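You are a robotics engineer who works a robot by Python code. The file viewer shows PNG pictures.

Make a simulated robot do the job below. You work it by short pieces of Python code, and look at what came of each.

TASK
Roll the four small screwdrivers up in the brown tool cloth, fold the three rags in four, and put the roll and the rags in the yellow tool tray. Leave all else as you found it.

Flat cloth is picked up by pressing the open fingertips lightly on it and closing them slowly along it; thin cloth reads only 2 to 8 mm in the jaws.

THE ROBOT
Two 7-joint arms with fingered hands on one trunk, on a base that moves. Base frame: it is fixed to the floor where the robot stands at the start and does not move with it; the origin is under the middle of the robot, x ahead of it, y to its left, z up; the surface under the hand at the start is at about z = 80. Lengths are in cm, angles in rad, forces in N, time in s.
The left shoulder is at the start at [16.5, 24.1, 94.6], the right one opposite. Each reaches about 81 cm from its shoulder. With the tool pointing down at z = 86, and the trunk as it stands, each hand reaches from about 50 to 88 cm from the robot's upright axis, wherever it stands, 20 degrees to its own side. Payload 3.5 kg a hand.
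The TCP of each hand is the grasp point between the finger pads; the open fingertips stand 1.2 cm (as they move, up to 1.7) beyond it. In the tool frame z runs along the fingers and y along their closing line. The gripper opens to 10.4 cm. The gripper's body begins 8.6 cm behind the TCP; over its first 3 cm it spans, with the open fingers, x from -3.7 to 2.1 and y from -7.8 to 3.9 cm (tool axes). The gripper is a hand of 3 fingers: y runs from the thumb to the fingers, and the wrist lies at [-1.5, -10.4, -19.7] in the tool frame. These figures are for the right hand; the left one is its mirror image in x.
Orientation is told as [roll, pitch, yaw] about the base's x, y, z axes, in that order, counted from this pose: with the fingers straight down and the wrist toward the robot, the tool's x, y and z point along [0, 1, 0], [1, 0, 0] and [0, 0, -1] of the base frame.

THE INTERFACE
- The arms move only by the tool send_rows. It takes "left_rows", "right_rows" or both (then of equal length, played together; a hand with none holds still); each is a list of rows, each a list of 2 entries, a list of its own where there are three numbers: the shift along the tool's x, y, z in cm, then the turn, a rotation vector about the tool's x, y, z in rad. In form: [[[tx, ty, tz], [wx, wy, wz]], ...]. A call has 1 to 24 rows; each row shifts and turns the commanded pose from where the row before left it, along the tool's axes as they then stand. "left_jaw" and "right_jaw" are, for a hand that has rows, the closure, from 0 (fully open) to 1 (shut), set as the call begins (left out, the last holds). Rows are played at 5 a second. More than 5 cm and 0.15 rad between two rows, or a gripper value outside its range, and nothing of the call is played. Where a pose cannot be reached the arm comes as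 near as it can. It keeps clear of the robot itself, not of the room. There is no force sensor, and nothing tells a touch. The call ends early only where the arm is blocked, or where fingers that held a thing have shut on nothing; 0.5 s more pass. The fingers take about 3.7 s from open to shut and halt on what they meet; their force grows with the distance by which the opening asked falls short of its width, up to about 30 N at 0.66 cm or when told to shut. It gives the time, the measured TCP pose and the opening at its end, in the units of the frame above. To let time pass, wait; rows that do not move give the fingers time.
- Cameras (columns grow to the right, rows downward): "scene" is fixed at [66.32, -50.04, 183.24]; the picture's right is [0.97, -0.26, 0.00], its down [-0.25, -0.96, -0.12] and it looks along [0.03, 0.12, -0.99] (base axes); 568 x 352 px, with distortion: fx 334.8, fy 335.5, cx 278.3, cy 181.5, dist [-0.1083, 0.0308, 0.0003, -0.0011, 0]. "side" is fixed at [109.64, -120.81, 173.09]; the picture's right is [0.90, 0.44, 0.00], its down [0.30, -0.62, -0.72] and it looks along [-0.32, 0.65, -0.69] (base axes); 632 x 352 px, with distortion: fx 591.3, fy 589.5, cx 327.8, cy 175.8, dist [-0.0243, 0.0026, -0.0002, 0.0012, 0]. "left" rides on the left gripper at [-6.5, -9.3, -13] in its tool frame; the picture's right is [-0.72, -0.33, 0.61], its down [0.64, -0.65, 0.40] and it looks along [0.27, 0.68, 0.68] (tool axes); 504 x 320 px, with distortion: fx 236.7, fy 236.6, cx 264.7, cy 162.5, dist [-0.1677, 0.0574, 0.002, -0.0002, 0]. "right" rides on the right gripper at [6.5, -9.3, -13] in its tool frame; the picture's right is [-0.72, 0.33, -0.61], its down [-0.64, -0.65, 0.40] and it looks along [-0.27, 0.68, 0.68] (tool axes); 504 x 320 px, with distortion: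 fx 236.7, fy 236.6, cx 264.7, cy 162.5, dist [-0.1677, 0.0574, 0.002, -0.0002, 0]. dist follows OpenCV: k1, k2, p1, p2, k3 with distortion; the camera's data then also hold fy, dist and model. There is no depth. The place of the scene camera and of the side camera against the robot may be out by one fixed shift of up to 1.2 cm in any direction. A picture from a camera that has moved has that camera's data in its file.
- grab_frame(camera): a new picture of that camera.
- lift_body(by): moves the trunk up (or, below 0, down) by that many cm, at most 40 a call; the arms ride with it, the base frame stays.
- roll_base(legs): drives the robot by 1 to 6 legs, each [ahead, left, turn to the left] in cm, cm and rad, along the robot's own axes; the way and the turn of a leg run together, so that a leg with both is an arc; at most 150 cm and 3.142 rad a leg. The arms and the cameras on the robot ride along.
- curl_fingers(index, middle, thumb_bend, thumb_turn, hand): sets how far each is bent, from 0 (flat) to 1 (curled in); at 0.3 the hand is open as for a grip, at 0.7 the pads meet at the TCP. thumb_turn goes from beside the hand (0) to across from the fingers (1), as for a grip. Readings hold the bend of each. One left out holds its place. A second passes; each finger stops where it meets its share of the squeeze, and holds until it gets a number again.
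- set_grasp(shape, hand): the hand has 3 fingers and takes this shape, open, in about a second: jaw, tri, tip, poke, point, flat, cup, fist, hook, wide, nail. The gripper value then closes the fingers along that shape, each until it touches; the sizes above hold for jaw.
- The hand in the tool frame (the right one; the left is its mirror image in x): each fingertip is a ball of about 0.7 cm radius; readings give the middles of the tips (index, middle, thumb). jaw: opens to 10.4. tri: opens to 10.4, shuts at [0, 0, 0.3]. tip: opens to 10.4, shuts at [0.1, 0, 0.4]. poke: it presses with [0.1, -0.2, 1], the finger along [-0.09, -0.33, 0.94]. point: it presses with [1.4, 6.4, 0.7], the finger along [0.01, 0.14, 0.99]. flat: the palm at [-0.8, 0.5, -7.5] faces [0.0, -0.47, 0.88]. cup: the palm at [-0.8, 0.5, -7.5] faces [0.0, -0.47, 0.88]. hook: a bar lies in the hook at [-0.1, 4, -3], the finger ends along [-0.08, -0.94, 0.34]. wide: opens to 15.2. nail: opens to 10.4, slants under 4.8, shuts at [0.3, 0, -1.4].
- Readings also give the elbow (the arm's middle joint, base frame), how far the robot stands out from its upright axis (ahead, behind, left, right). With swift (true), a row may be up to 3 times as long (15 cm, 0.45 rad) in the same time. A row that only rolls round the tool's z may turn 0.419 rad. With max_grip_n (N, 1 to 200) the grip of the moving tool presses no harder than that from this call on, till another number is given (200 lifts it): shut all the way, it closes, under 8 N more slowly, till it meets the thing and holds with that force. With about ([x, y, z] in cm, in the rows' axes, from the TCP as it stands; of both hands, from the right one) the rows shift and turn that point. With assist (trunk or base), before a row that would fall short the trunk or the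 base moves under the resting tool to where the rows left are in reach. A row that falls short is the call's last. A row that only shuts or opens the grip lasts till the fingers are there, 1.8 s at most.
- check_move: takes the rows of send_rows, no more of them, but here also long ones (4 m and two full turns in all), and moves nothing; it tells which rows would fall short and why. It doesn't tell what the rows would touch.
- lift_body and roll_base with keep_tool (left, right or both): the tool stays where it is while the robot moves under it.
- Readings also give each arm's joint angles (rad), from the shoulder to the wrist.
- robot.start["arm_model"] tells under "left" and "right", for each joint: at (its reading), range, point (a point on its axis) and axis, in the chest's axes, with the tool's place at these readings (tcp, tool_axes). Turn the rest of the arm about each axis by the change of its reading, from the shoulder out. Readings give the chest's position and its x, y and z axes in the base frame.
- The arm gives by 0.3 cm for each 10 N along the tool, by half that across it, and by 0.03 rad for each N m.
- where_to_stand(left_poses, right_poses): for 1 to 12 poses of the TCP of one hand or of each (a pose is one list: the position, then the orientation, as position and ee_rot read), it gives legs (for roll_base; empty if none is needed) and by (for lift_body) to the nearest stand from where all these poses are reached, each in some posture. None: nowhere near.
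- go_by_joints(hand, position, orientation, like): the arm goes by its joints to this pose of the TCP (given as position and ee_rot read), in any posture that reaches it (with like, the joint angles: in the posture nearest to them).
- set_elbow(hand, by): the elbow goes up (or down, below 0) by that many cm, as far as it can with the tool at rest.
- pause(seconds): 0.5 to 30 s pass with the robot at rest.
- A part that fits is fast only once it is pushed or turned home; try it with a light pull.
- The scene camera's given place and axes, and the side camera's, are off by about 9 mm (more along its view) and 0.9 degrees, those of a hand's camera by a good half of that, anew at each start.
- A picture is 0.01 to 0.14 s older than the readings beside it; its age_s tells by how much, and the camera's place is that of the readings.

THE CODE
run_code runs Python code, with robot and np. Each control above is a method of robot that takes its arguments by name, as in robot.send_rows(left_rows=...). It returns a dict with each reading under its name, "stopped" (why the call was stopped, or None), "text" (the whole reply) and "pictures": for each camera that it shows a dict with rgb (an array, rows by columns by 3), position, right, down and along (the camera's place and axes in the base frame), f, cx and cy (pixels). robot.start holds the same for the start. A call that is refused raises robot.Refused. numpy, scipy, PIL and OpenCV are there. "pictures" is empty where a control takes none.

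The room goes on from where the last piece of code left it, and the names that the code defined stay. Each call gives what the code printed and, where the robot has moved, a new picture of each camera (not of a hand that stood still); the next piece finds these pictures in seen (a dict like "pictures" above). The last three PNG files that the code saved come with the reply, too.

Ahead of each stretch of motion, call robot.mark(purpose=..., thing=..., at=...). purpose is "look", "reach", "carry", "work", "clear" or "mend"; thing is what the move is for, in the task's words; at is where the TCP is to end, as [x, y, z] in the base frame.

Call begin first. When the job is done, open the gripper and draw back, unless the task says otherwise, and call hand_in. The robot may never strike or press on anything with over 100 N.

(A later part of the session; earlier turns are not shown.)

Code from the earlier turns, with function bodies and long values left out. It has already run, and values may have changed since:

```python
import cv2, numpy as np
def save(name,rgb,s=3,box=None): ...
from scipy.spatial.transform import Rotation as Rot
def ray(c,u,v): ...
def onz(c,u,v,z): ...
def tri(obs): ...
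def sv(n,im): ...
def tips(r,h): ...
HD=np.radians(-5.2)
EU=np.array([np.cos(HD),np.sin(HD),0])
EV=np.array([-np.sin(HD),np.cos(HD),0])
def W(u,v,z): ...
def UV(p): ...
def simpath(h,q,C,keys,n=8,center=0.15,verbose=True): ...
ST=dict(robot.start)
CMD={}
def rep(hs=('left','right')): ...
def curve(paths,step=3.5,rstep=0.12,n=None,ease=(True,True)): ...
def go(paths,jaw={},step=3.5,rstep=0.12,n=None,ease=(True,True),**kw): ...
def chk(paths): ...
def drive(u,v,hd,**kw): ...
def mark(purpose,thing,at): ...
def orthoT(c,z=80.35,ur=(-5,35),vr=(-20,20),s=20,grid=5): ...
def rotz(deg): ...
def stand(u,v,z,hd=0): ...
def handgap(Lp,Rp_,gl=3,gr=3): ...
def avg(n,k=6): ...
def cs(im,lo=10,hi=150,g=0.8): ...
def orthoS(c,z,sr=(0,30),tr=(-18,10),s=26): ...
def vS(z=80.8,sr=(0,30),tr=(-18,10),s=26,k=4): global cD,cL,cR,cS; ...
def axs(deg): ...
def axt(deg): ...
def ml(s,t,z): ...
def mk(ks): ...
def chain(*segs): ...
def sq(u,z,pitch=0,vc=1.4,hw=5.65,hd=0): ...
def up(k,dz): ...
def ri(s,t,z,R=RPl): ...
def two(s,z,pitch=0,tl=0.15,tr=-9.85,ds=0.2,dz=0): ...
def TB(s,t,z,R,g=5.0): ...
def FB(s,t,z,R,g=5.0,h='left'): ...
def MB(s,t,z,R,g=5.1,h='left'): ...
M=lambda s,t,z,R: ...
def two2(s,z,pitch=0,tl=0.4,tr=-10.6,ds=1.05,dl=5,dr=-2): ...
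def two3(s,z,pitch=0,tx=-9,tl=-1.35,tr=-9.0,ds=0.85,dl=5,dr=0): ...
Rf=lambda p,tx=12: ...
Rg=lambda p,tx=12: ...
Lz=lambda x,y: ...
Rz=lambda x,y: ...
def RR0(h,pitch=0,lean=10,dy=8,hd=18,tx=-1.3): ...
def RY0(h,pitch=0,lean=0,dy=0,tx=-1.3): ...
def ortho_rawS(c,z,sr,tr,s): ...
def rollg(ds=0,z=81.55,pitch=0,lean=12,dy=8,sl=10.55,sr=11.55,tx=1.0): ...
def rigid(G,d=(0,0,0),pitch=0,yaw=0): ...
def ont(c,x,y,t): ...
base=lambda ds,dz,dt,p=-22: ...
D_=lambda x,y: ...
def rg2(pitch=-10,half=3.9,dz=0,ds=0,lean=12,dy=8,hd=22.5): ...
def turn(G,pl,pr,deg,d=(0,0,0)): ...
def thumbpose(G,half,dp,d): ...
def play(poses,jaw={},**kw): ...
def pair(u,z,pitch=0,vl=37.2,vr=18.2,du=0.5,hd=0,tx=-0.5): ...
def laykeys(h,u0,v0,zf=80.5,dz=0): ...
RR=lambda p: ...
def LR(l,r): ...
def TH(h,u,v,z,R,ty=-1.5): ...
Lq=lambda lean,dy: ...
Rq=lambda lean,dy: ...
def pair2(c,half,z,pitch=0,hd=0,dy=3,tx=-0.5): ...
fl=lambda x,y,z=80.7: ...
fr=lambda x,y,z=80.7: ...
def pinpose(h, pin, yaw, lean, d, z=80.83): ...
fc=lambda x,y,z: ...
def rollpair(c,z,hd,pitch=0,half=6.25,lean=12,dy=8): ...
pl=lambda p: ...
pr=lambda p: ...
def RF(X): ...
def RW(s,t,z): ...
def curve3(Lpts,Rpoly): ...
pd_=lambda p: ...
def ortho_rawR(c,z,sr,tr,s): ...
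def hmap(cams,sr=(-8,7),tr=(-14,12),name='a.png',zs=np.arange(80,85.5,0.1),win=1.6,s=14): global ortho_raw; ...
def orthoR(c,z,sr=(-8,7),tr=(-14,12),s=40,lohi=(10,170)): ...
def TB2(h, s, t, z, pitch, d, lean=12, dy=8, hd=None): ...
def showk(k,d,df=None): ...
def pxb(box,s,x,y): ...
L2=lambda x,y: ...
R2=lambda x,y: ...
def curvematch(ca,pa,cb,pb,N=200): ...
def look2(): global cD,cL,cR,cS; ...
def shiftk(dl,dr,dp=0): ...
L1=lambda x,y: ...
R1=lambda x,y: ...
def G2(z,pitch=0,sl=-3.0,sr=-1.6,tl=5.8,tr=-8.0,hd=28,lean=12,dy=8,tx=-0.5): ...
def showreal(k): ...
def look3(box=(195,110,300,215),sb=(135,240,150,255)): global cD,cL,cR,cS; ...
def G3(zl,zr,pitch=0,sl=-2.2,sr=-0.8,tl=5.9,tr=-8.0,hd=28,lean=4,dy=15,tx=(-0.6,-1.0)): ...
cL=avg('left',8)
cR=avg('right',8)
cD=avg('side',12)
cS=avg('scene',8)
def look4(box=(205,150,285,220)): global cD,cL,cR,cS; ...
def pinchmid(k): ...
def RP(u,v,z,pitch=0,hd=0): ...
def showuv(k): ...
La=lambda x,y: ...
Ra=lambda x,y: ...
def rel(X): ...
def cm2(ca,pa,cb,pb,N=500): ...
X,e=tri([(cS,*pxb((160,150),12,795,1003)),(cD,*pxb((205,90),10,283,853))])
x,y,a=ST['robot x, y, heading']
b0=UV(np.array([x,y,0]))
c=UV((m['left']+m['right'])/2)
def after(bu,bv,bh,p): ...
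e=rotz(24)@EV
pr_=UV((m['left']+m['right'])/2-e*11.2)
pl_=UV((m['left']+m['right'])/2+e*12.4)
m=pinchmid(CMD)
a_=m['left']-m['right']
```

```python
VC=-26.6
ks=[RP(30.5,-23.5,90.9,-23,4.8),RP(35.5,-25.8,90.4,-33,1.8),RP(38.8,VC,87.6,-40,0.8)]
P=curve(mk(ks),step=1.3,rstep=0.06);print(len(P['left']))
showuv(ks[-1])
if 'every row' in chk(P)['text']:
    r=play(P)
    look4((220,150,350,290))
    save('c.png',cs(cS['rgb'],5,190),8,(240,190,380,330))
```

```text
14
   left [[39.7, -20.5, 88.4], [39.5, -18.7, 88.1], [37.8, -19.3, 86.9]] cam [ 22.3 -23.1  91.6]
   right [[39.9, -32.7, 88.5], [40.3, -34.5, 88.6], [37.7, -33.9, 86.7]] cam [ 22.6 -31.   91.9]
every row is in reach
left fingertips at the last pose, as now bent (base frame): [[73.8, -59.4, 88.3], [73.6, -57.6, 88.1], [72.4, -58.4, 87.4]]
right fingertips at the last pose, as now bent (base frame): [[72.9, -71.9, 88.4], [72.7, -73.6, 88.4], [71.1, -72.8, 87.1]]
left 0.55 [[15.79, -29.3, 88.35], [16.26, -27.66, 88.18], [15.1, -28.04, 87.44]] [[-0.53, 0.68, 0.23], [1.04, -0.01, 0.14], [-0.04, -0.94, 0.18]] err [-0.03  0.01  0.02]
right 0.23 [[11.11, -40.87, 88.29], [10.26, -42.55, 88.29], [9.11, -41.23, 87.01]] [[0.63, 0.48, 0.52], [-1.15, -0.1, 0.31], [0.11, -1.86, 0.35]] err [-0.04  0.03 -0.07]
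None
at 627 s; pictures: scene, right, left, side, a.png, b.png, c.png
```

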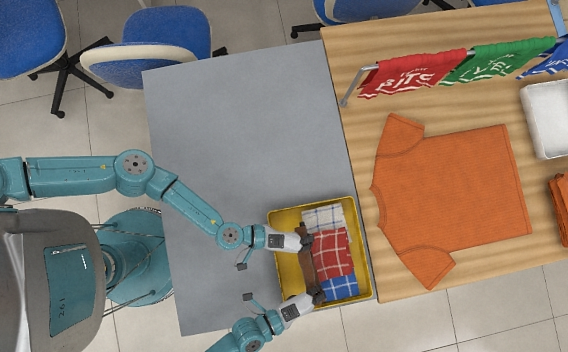

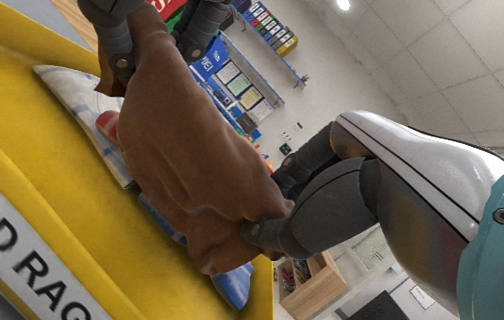

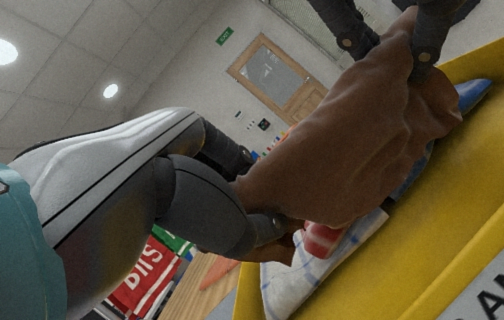

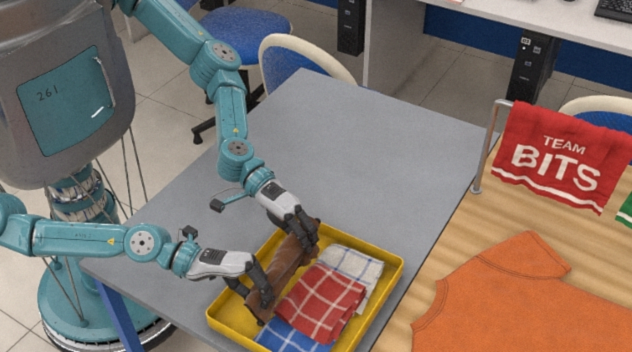

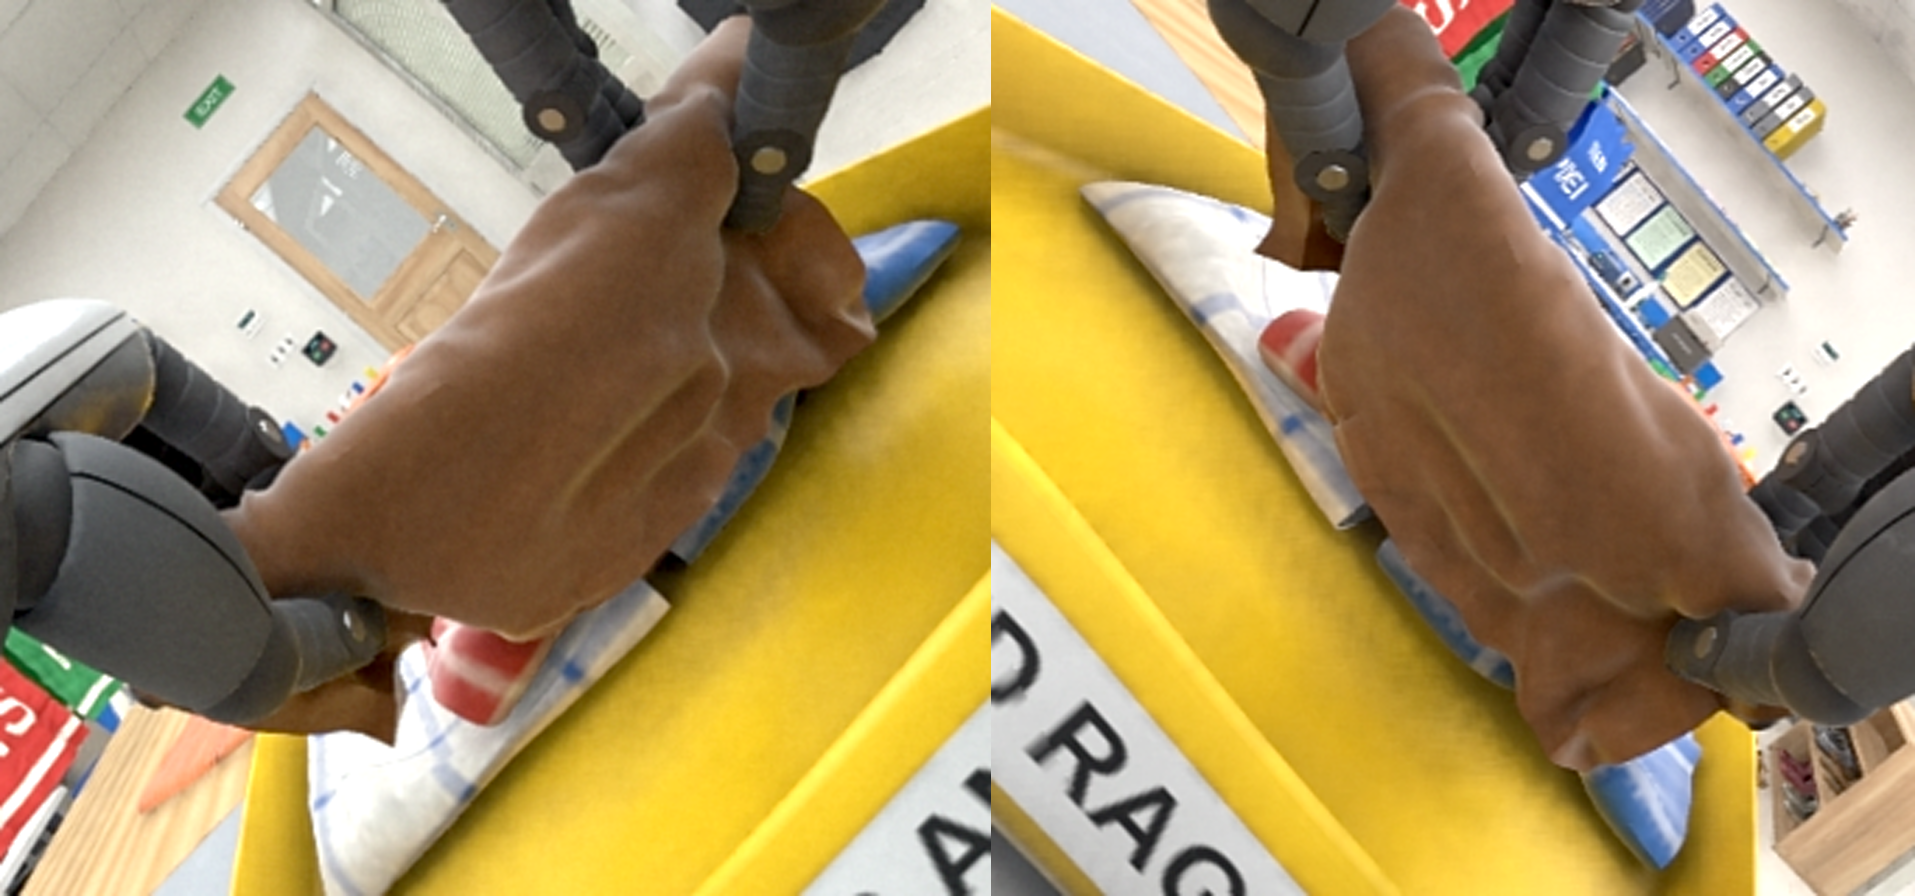

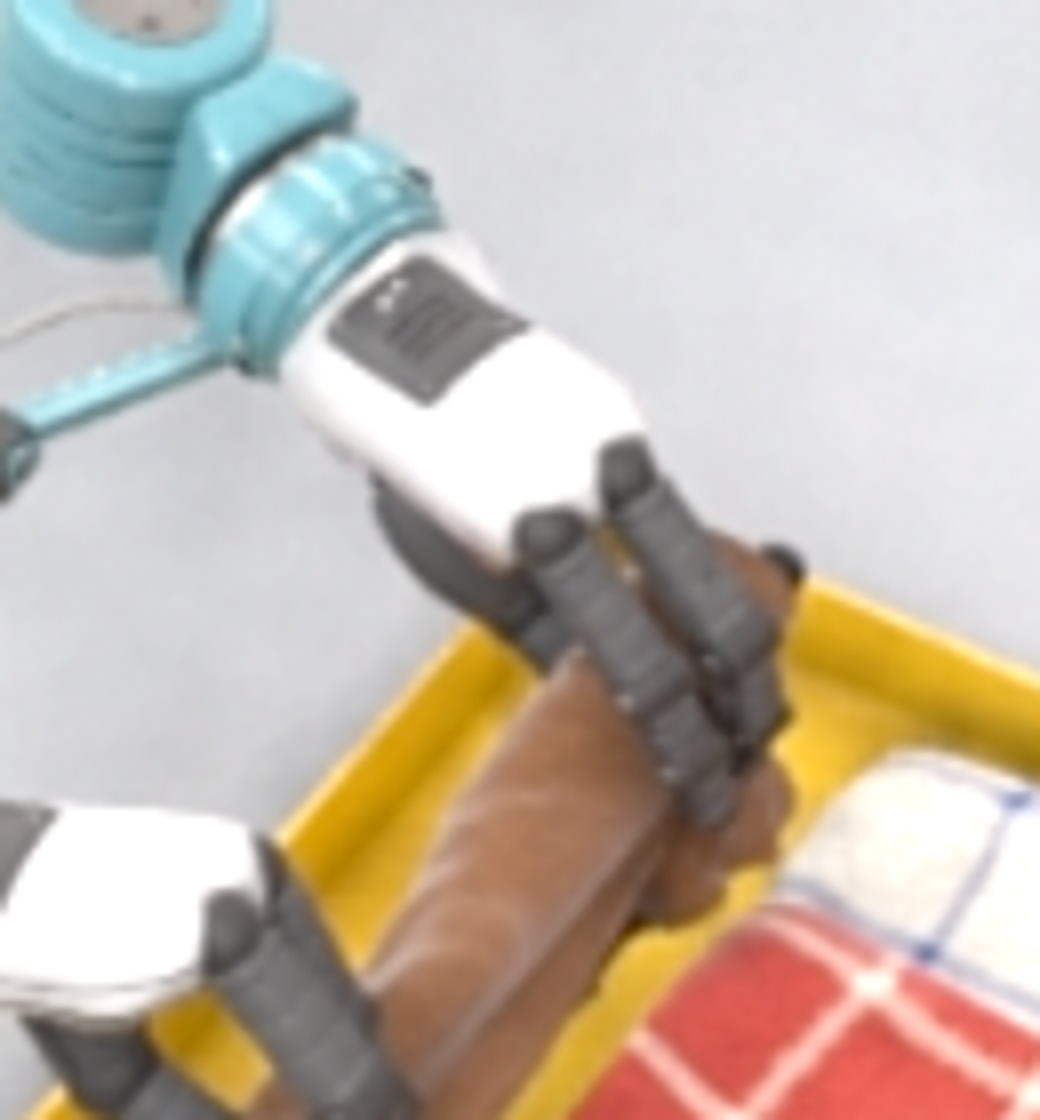

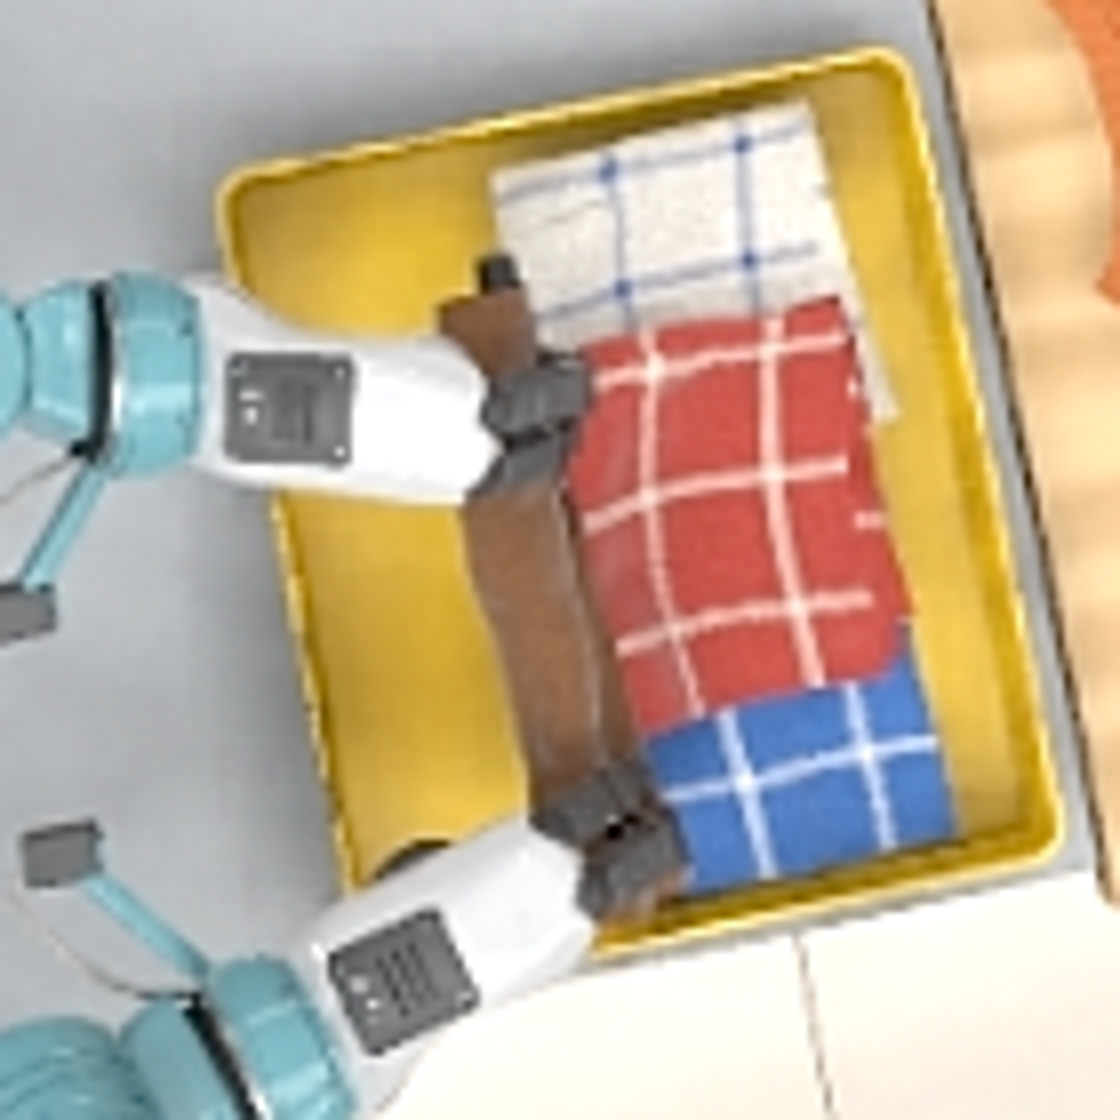

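```python
for a,b in [((392,743),(1257,248)),((515,640),(1320,385)),((575,610),(1335,425)),((690,530),(1385,535)),((775,405),(1510,660)),((825,380),(1520,712)),((875,338),(1553,765)),((865,270),(1600,765))]:
    X,e=tri([(cL,*La(*a)),(cR,*Ra(*b))]);print('tail',UV(X),e)
for nm,a,b in [('white corner',(670,603),(1338,527)),('blue corner',(688,565),(1378,562)),('blue right',(958,228),(1665,868)),('red left',(490,725),(1258,342))]:
    X,e=tri([(cL,*La(*a)),(cR,*Ra(*b))]);print(nm,UV(X),e)
Sb=lambda x,y:pxb((240,190),8,x,y);Db=lambda x,y:pxb((220,150),8,x,y)
X,e=tri([(cS,*Sb(495,256)),(cD,*Db(787,552))]);print('butt end',UV(X),e, UV(onz(cS,*Sb(505,292),X[2])))
print('right end',UV(onz(cS,*Sb(640,918),88)),UV(onz(cS,*Sb(680,900),88)))
# near rim from the hand cameras
for z in (83.4,83.6,83.8): print(z,[UV(onz(cL,*La(*p),z)).round(1).tolist() for p in [(700,880),(850,715),(985,575)]],[UV(onz(cR,*Ra(*p),z)).round(1).tolist() for p in [(1000,425),(1200,665),(1385,880)]])
save('a.png',cs(cD['rgb'],5,170),9,(225,240,320,345))
```

```text
tail [ 38.94 -17.53  84.31] [0.06, 0.06]
tail [ 39.3  -21.78  83.36] [0.14, 0.14]
tail [ 38.12 -23.46  83.44] [0.0, 0.0]
tail [ 37.32 -26.76  83.03] [0.04, 0.04]
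tail [ 38.87 -31.21  82.57] [0.08, 0.08]
tail [ 38.28 -32.41  82.18] [0.02, 0.02]
tail [ 37.94 -34.    82.05] [0.03, 0.03]
tail [ 37.15 -34.54  83.7 ] [0.15, 0.15]
white corner [ 38.73 -25.31  81.21] [0.06, 0.06]
blue corner [ 39.75 -26.57  80.9 ] [0.04, 0.04]
blue right [ 38.96 -38.57  81.71] [0.08, 0.08]
red left [ 38.94 -19.62  82.6 ] [0.06, 0.06]
butt end [ 38.24 -14.5   90.63] [0.02, 0.02] [ 38.37 -15.73  90.63]
right end [ 39.35 -37.71  88.  ] [ 40.82 -37.36  88.  ]
83.4 [[30.2, -21.7, 83.4], [30.3, -24.9, 83.4], [30.2, -27.5, 83.4]] [[30.3, -23.3, 83.4], [30.3, -28.0, 83.4], [30.4, -32.2, 83.4]]
83.6 [[30.0, -21.8, 83.6], [30.1, -24.8, 83.6], [30.0, -27.4, 83.6]] [[30.1, -23.5, 83.6], [30.1, -28.1, 83.6], [30.2, -32.2, 83.6]]
83.8 [[29.8, -21.8, 83.8], [29.9, -24.8, 83.8], [29.8, -27.3, 83.8]] [[29.9, -23.7, 83.8], [29.9, -28.2, 83.8], [30.0, -32.2, 83.8]]
at 627 s; pictures: a.png
```

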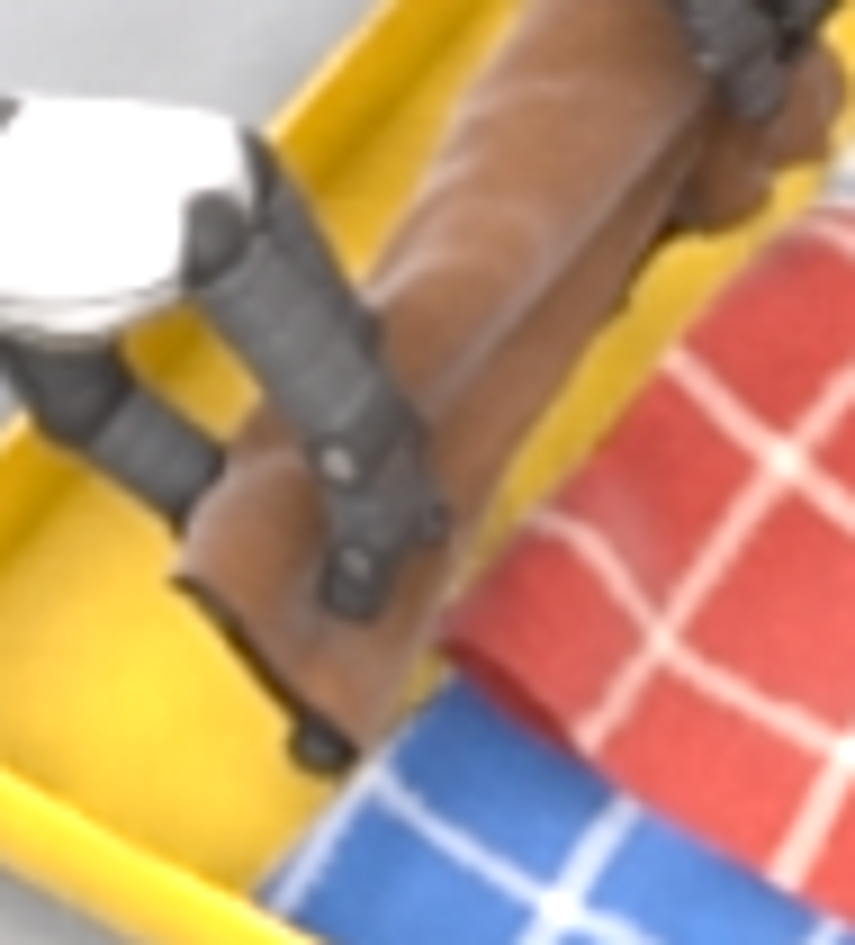

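```python
def onv(c,x,y,v):
    o,d=ray(c,x,y);v0=UV(o)[1];dv=d@EV;return UV(o+d*(v-v0)/dv)
Dc=lambda x,y:pxb((225,240),9,x,y)
for v in (-37.3,-37.8,-38.3): print(v,'butt',onv(cD,*Dc(320,745),v),'front corner',onv(cD,*Dc(362,760),v),'rear top',onv(cD,*Dc(175,578),v))
for h in ('left','right'): print(h,[UV(t).round(1).tolist() for t in tips(ST,h)])
save('a.png',cs(cR['rgb'],5,170),10,(225,170,325,290))
save('b.png',cs(cS['rgb'],5,190),22,(295,280,340,315))
```

```text
-37.3 butt [ 40.87 -37.3   87.08] front corner [ 41.88 -37.3   87.4 ] rear top [ 37.82 -37.3   90.29]
-37.8 butt [ 41.35 -37.8   88.15] front corner [ 42.35 -37.8   88.46] rear top [ 38.34 -37.8   91.31]
-38.3 butt [ 41.82 -38.3   89.21] front corner [ 42.82 -38.3   89.52] rear top [ 38.85 -38.3   92.34]
left [[39.3, -20.3, 88.4], [39.1, -18.6, 88.2], [38.2, -19.5, 87.4]]
right [[39.8, -32.8, 88.3], [39.7, -34.7, 88.3], [38.1, -34.0, 87.0]]
at 627 s; pictures: a.png, b.png
```

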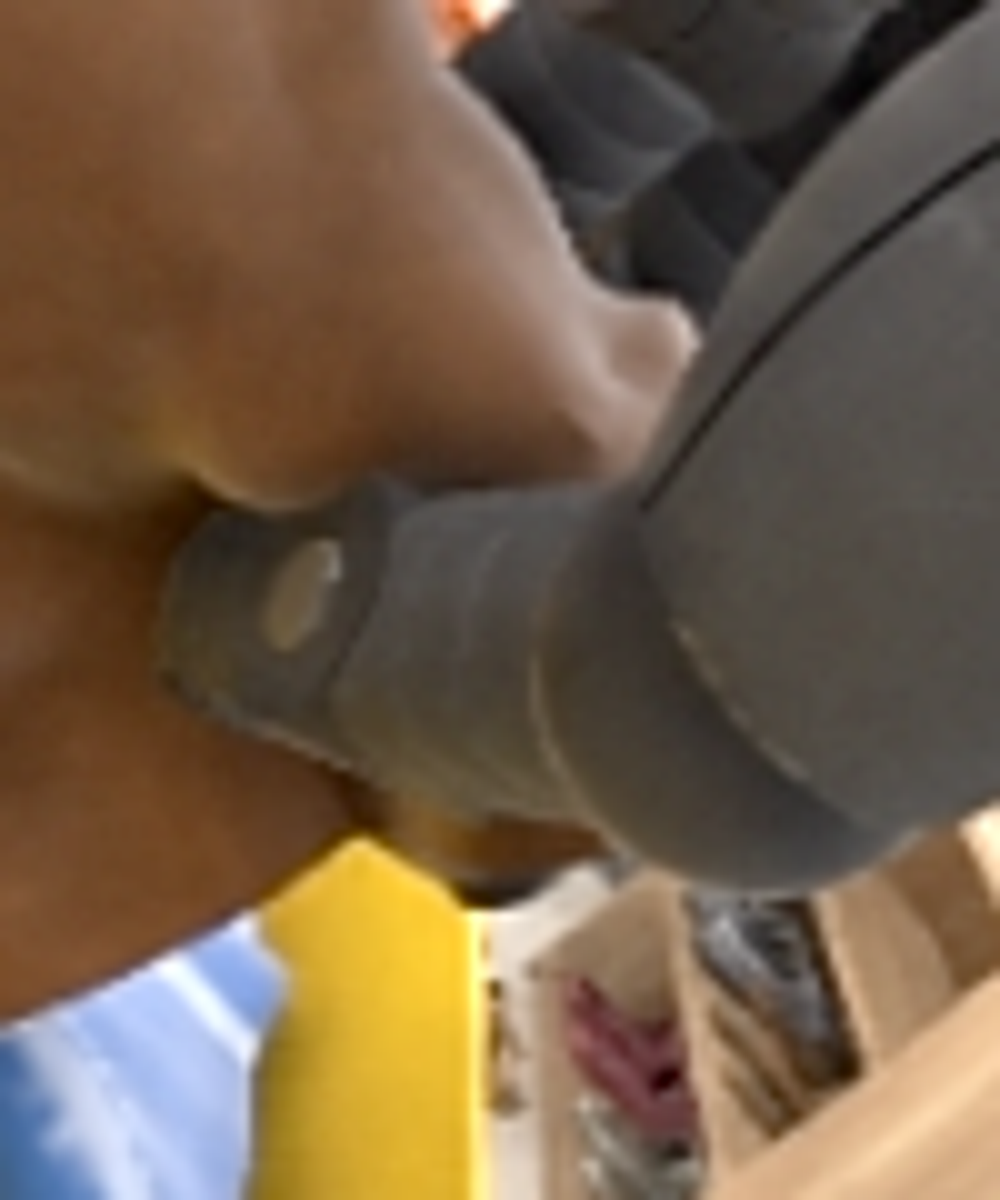

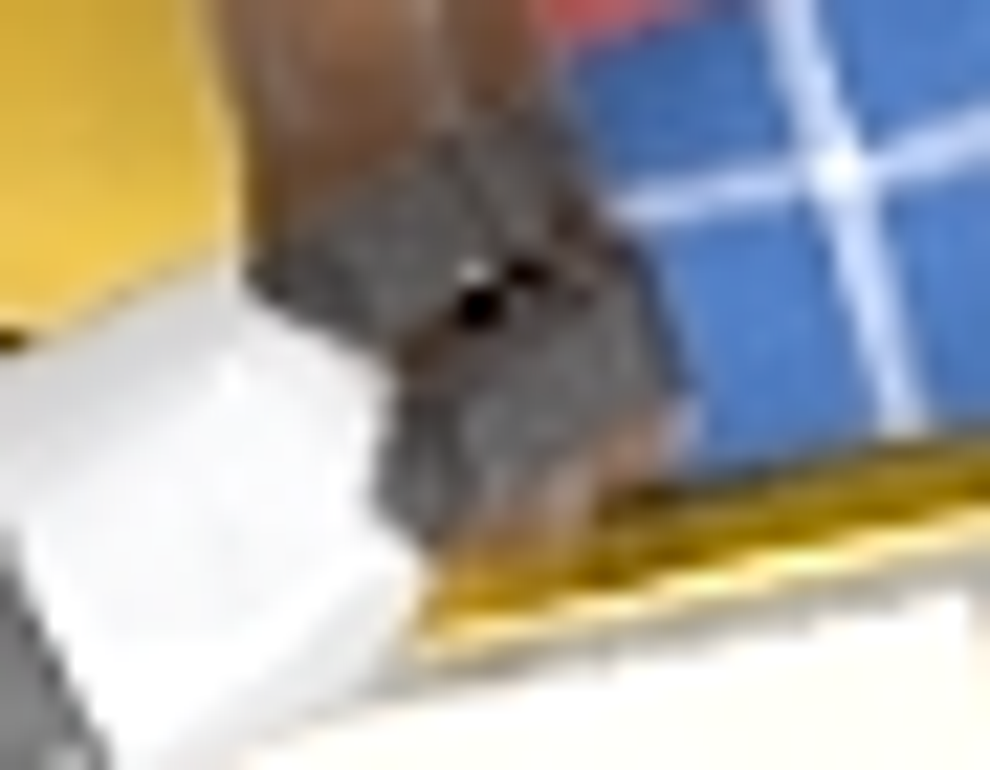

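```python
X,e=tri([(cR,*pxb((225,170),10,505,850)),(cD,*Dc(320,745))]);print('green butt',UV(X),e,'tool',(CMD['right'][1].T@(X-CMD['right'][0])).round(1))
X,e=tri([(cS,*pxb((295,280),22,690,430)),(cD,*Dc(362,760))]);print('front corner',UV(X),e)
X,e=tri([(cS,*pxb((295,280),22,430,570)),(cD,*Dc(175,578))]);print('rear top',UV(X),e)
cD=avg('side',16);cS=avg('scene',16)
save('a.png',cs(cD['rgb'],10,150),11,(240,210,330,330))
sv('b.png',np.hstack([orthoT(cS,87.5,(32,45),(-42,-11)),orthoT(cD,87.5,(32,45),(-42,-11))]))
```

```text
green butt [ 40.59 -37.15  86.54] [0.11, 0.11] tool [-3.5 -1.3  2.1]
front corner [ 41.51 -36.96  86.64] [0.04, 0.04]
rear top [ 37.69 -37.18  90.04] [0.01, 0.01]
at 627 s; pictures: a.png, b.png
```

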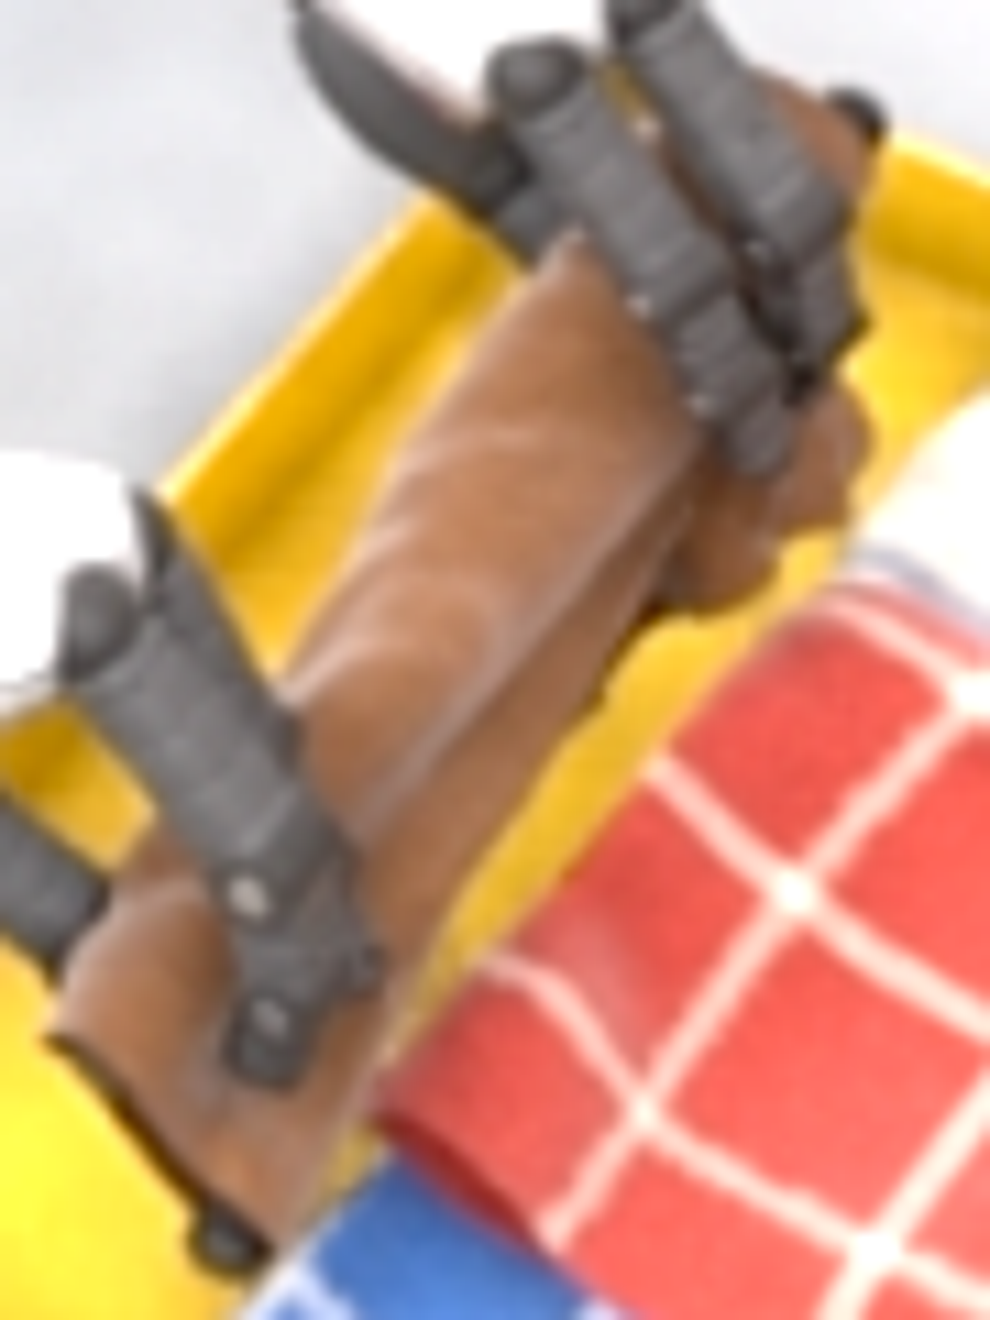

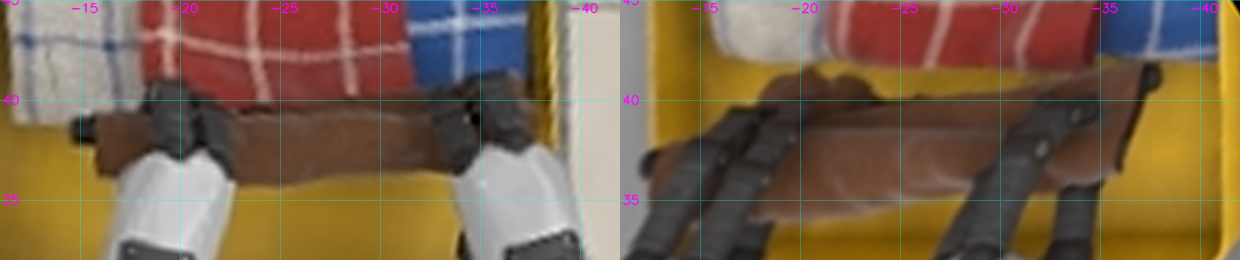

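```python
def totool(h,X): return (CMD[h][1].T@(X-CMD[h][0])).round(2)
X,e=tri([(cL,*La(355,627)),(cR,*Ra(1332,177))]);print('left IP pin',totool('left',X),e)
X,e=tri([(cL,*La(768,160)),(cR,*Ra(1706,640))]);print('right IP pin',totool('right',X),e)
def onplane(c,x,y,h,x0):
    o,d=ray(c,x,y);p,R=CMD[h];n=R[:,0];t=(x0-(o-p)@n)/(d@n);return totool(h,o+t*d)
for p in [(195,490),(150,455),(110,420),(70,385),(30,355)]: print(p,onplane(cD,*Dc(*p),'right',0.3))
for p in [(768,130),(775,90),(790,40),(800,10)]: print(p,onplane(cL,*La(*p),'right',0.3))
for p in [(1332,150),(1320,90),(1305,40),(1295,10)]: print(p,onplane(cR,*Ra(*p),'left',-0.3))
print(ST['left_fingertips'],ST['right_fingertips'])
```

```text
left IP pin [-1.12 -2.17 -1.98] [0.07, 0.07]
right IP pin [ 1.14 -2.91 -1.91] [0.06, 0.06]
(195, 490) [ 0.3  -3.11 -1.91]
(150, 455) [ 0.3  -3.36 -3.03]
(110, 420) [ 0.3 -3.5 -4.1]
(70, 385) [ 0.3  -3.64 -5.17]
(30, 355) [ 0.3  -3.89 -6.13]
(768, 130) [ 0.3  -2.71 -1.98]
(775, 90) [ 0.3  -2.9  -2.97]
(790, 40) [ 0.3  -3.2  -4.03]
(800, 10) [ 0.3  -3.36 -4.58]
(1332, 150) [-0.3  -1.88 -2.12]
(1320, 90) [-0.3  -2.33 -3.68]
(1305, 40) [-0.3  -2.72 -4.77]
(1295, 10) [-0.3  -2.94 -5.34]
[[-0.53, 0.68, 0.23], [1.04, -0.01, 0.14], [-0.04, -0.94, 0.18]] [[0.63, 0.48, 0.52], [-1.15, -0.1, 0.31], [0.11, -1.86, 0.35]]
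at 627 s; pictures: none, as the robot has not moved
```

```python
def RP2(u,zl,zr,pitch,v=None,hd=0.8):
    v=VC if v is None else v
    k=RP(u,v,(zl+zr)/2,pitch,hd);c=W(u,v,(zl+zr)/2);f=rotz(hd)@EU
    Rr_=Rot.from_rotvec(f*np.arcsin((zl-zr)/14.3)).as_matrix()
    return {h:(c+Rr_@(k[h][0]-c),Rr_@k[h][1]) for h in k}
def thumbclear(k,ds):
    out=[]
    for h,d in zip(('left','right'),ds):
        sx=0.2 if h=='right' else -0.2
        Pp=np.array([[0,-d,.25],[sx,-d-1.0,-2.0],[sx*1.5,-2.9-0.7*(d-.94),-5.0],[sx*2,-3.6-0.6*(d-.94),-6.5],[0,-5,-9]]);rr=np.array([.75,1.0,1.1,1.75,2.2])
        tt=np.linspace(0,4,41);pts=np.c_[[np.interp(tt,range(5),Pp[:,i]) for i in range(3)]].T;r_=np.interp(tt,range(5),rr)
        w=np.array([UV(k[h][0]+k[h][1]@p) for p in pts])
        dist=np.where(w[:,2]>83.6,np.hypot(np.maximum(w[:,0]-30.0,0),w[:,2]-83.6),w[:,0]-30.0)-r_
        dr=np.where(w[:,2]>83.6,np.hypot(np.maximum(w[:,1]+39.2,0),w[:,2]-83.6),w[:,1]+39.2)-r_
        out.append((round(float(dist.min()),1),round(float(dr.min()),1),w[0].round(1).tolist()))
    return out
GB=totool('right',W(40.59,-37.15,86.54))
S=[RP2(37.8,86.0,86.3,-40),RP2(36.8,84.3,85.1,-35),RP2(35.5,83.0,84.1,-23),RP2(35.1,82.0,83.35,-10)]
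for k in S: print(thumbclear(k,(0.94,1.86)),'butt',UV(k['right'][0]+k['right'][1]@GB).round(1),handgap(k['left'],k['right'],1,1)[0])
for d in (2.2,2.8,3.3): print(d,thumbclear(S[-1],(d,d)))
P=curve(mk(S),step=0.7,rstep=0.05);print(len(P['left']));chk(P);
```

```text
[(4.0, 19.1, [37.3, -19.5, 85.8]), (4.3, 4.8, [37.1, -34.1, 85.9])] butt [ 39.6 -37.2  85.3] 2.7
[(2.8, 19.0, [36.3, -19.5, 84.1]), (3.4, 4.4, [36.1, -34.1, 84.8])] butt [ 38.5 -37.2  84.1] 2.7
[(2.0, 19.0, [34.9, -19.5, 82.9]), (2.6, 4.3, [34.7, -34.1, 83.9])] butt [ 36.9 -37.2  82.9] 2.7
[(2.0, 19.0, [34.5, -19.5, 82.0]), (2.5, 4.3, [34.3, -34.1, 83.4])] butt [ 36.1 -37.3  81.9] 2.7
2.2 [(0.9, 19.3, [33.3, -19.2, 81.8]), (2.2, 4.2, [34.0, -34.2, 83.3])]
2.8 [(0.3, 19.4, [32.8, -19.1, 81.6]), (1.7, 4.0, [33.4, -34.3, 83.3])]
3.3 [(-0.1, 19.5, [32.3, -19.0, 81.6]), (1.2, 3.8, [32.9, -34.5, 83.2])]
17
every row is in reach
left fingertips at the last pose, as now bent (base frame): [[70.3, -59.1, 82.3], [70.2, -57.3, 82.1], [68.8, -58.1, 82.1]]
right fingertips at the last pose, as now bent (base frame): [[69.5, -71.4, 83.5], [69.2, -73.2, 83.7], [67.2, -72.4, 83.3]]
at 627 s; pictures: scene, side
```

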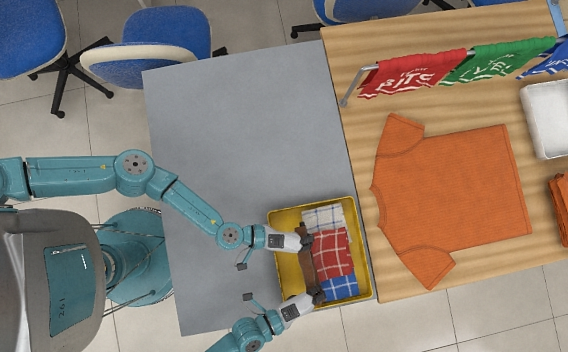

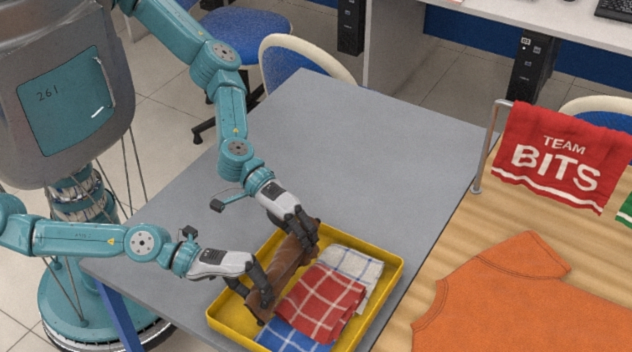

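```python
S=[RP2(37.8,86.0,86.3,-40),RP2(36.7,84.3,85.1,-36),RP2(35.2,83.0,84.1,-27)]
print(thumbclear(S[-1],(0.94,1.86)))
mark('carry','the roll',RP2(35,82,83.3,-15)['right'][0])
r=go(mk(S),step=0.7,rstep=0.05)
def look5():
    global cL,cR,cS,cD
    cL=avg('left',6);cR=avg('right',6);cD=avg('side',12);cS=avg('scene',10)
    sv('a.png',np.hstack([cv2.resize(cs(cL['rgb'][0:320,150:504],5,150),None,fx=2.8,fy=2.8,interpolation=cv2.INTER_CUBIC),cv2.resize(cs(cR['rgb'][0:320,0:330],5,180),None,fx=2.8,fy=2.8,interpolation=cv2.INTER_CUBIC)]))
    save('b.png',cs(cD['rgb'],5,170),8,(205,205,345,350))
    save('c.png',cs(cS['rgb'],5,190),8,(255,195,345,320))
    for h in ('left','right'): print(h,ST[h+'_grip_width'],[UV(t).round(1).tolist() for t in tips(ST,h)],ST[h+'_fingertips'],'err',(np.array(ST[h+'_position'])-CMD[h][0]).round(2))
    print(ST['stopped'])
look5()
```

```text
[(1.5, 19.0, [34.6, -19.5, 82.9]), (2.1, 4.3, [34.4, -34.1, 83.9])]
left 0.55 [[35.9, -20.3, 83.7], [35.6, -18.7, 83.4], [34.6, -19.5, 83.0]] [[-0.53, 0.68, 0.23], [1.04, -0.01, 0.14], [-0.04, -0.94, 0.18]] err [-0.   -0.02  0.03]
right 0.2 [[36.3, -32.8, 84.5], [36.2, -34.7, 84.7], [34.4, -34.0, 83.8]] [[0.66, 0.47, 0.49], [-1.15, -0.1, 0.31], [0.11, -1.86, 0.35]] err [-0.02 -0.   -0.03]
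None
at 630 s; pictures: scene, right, left, side, a.png, b.png, c.png
```

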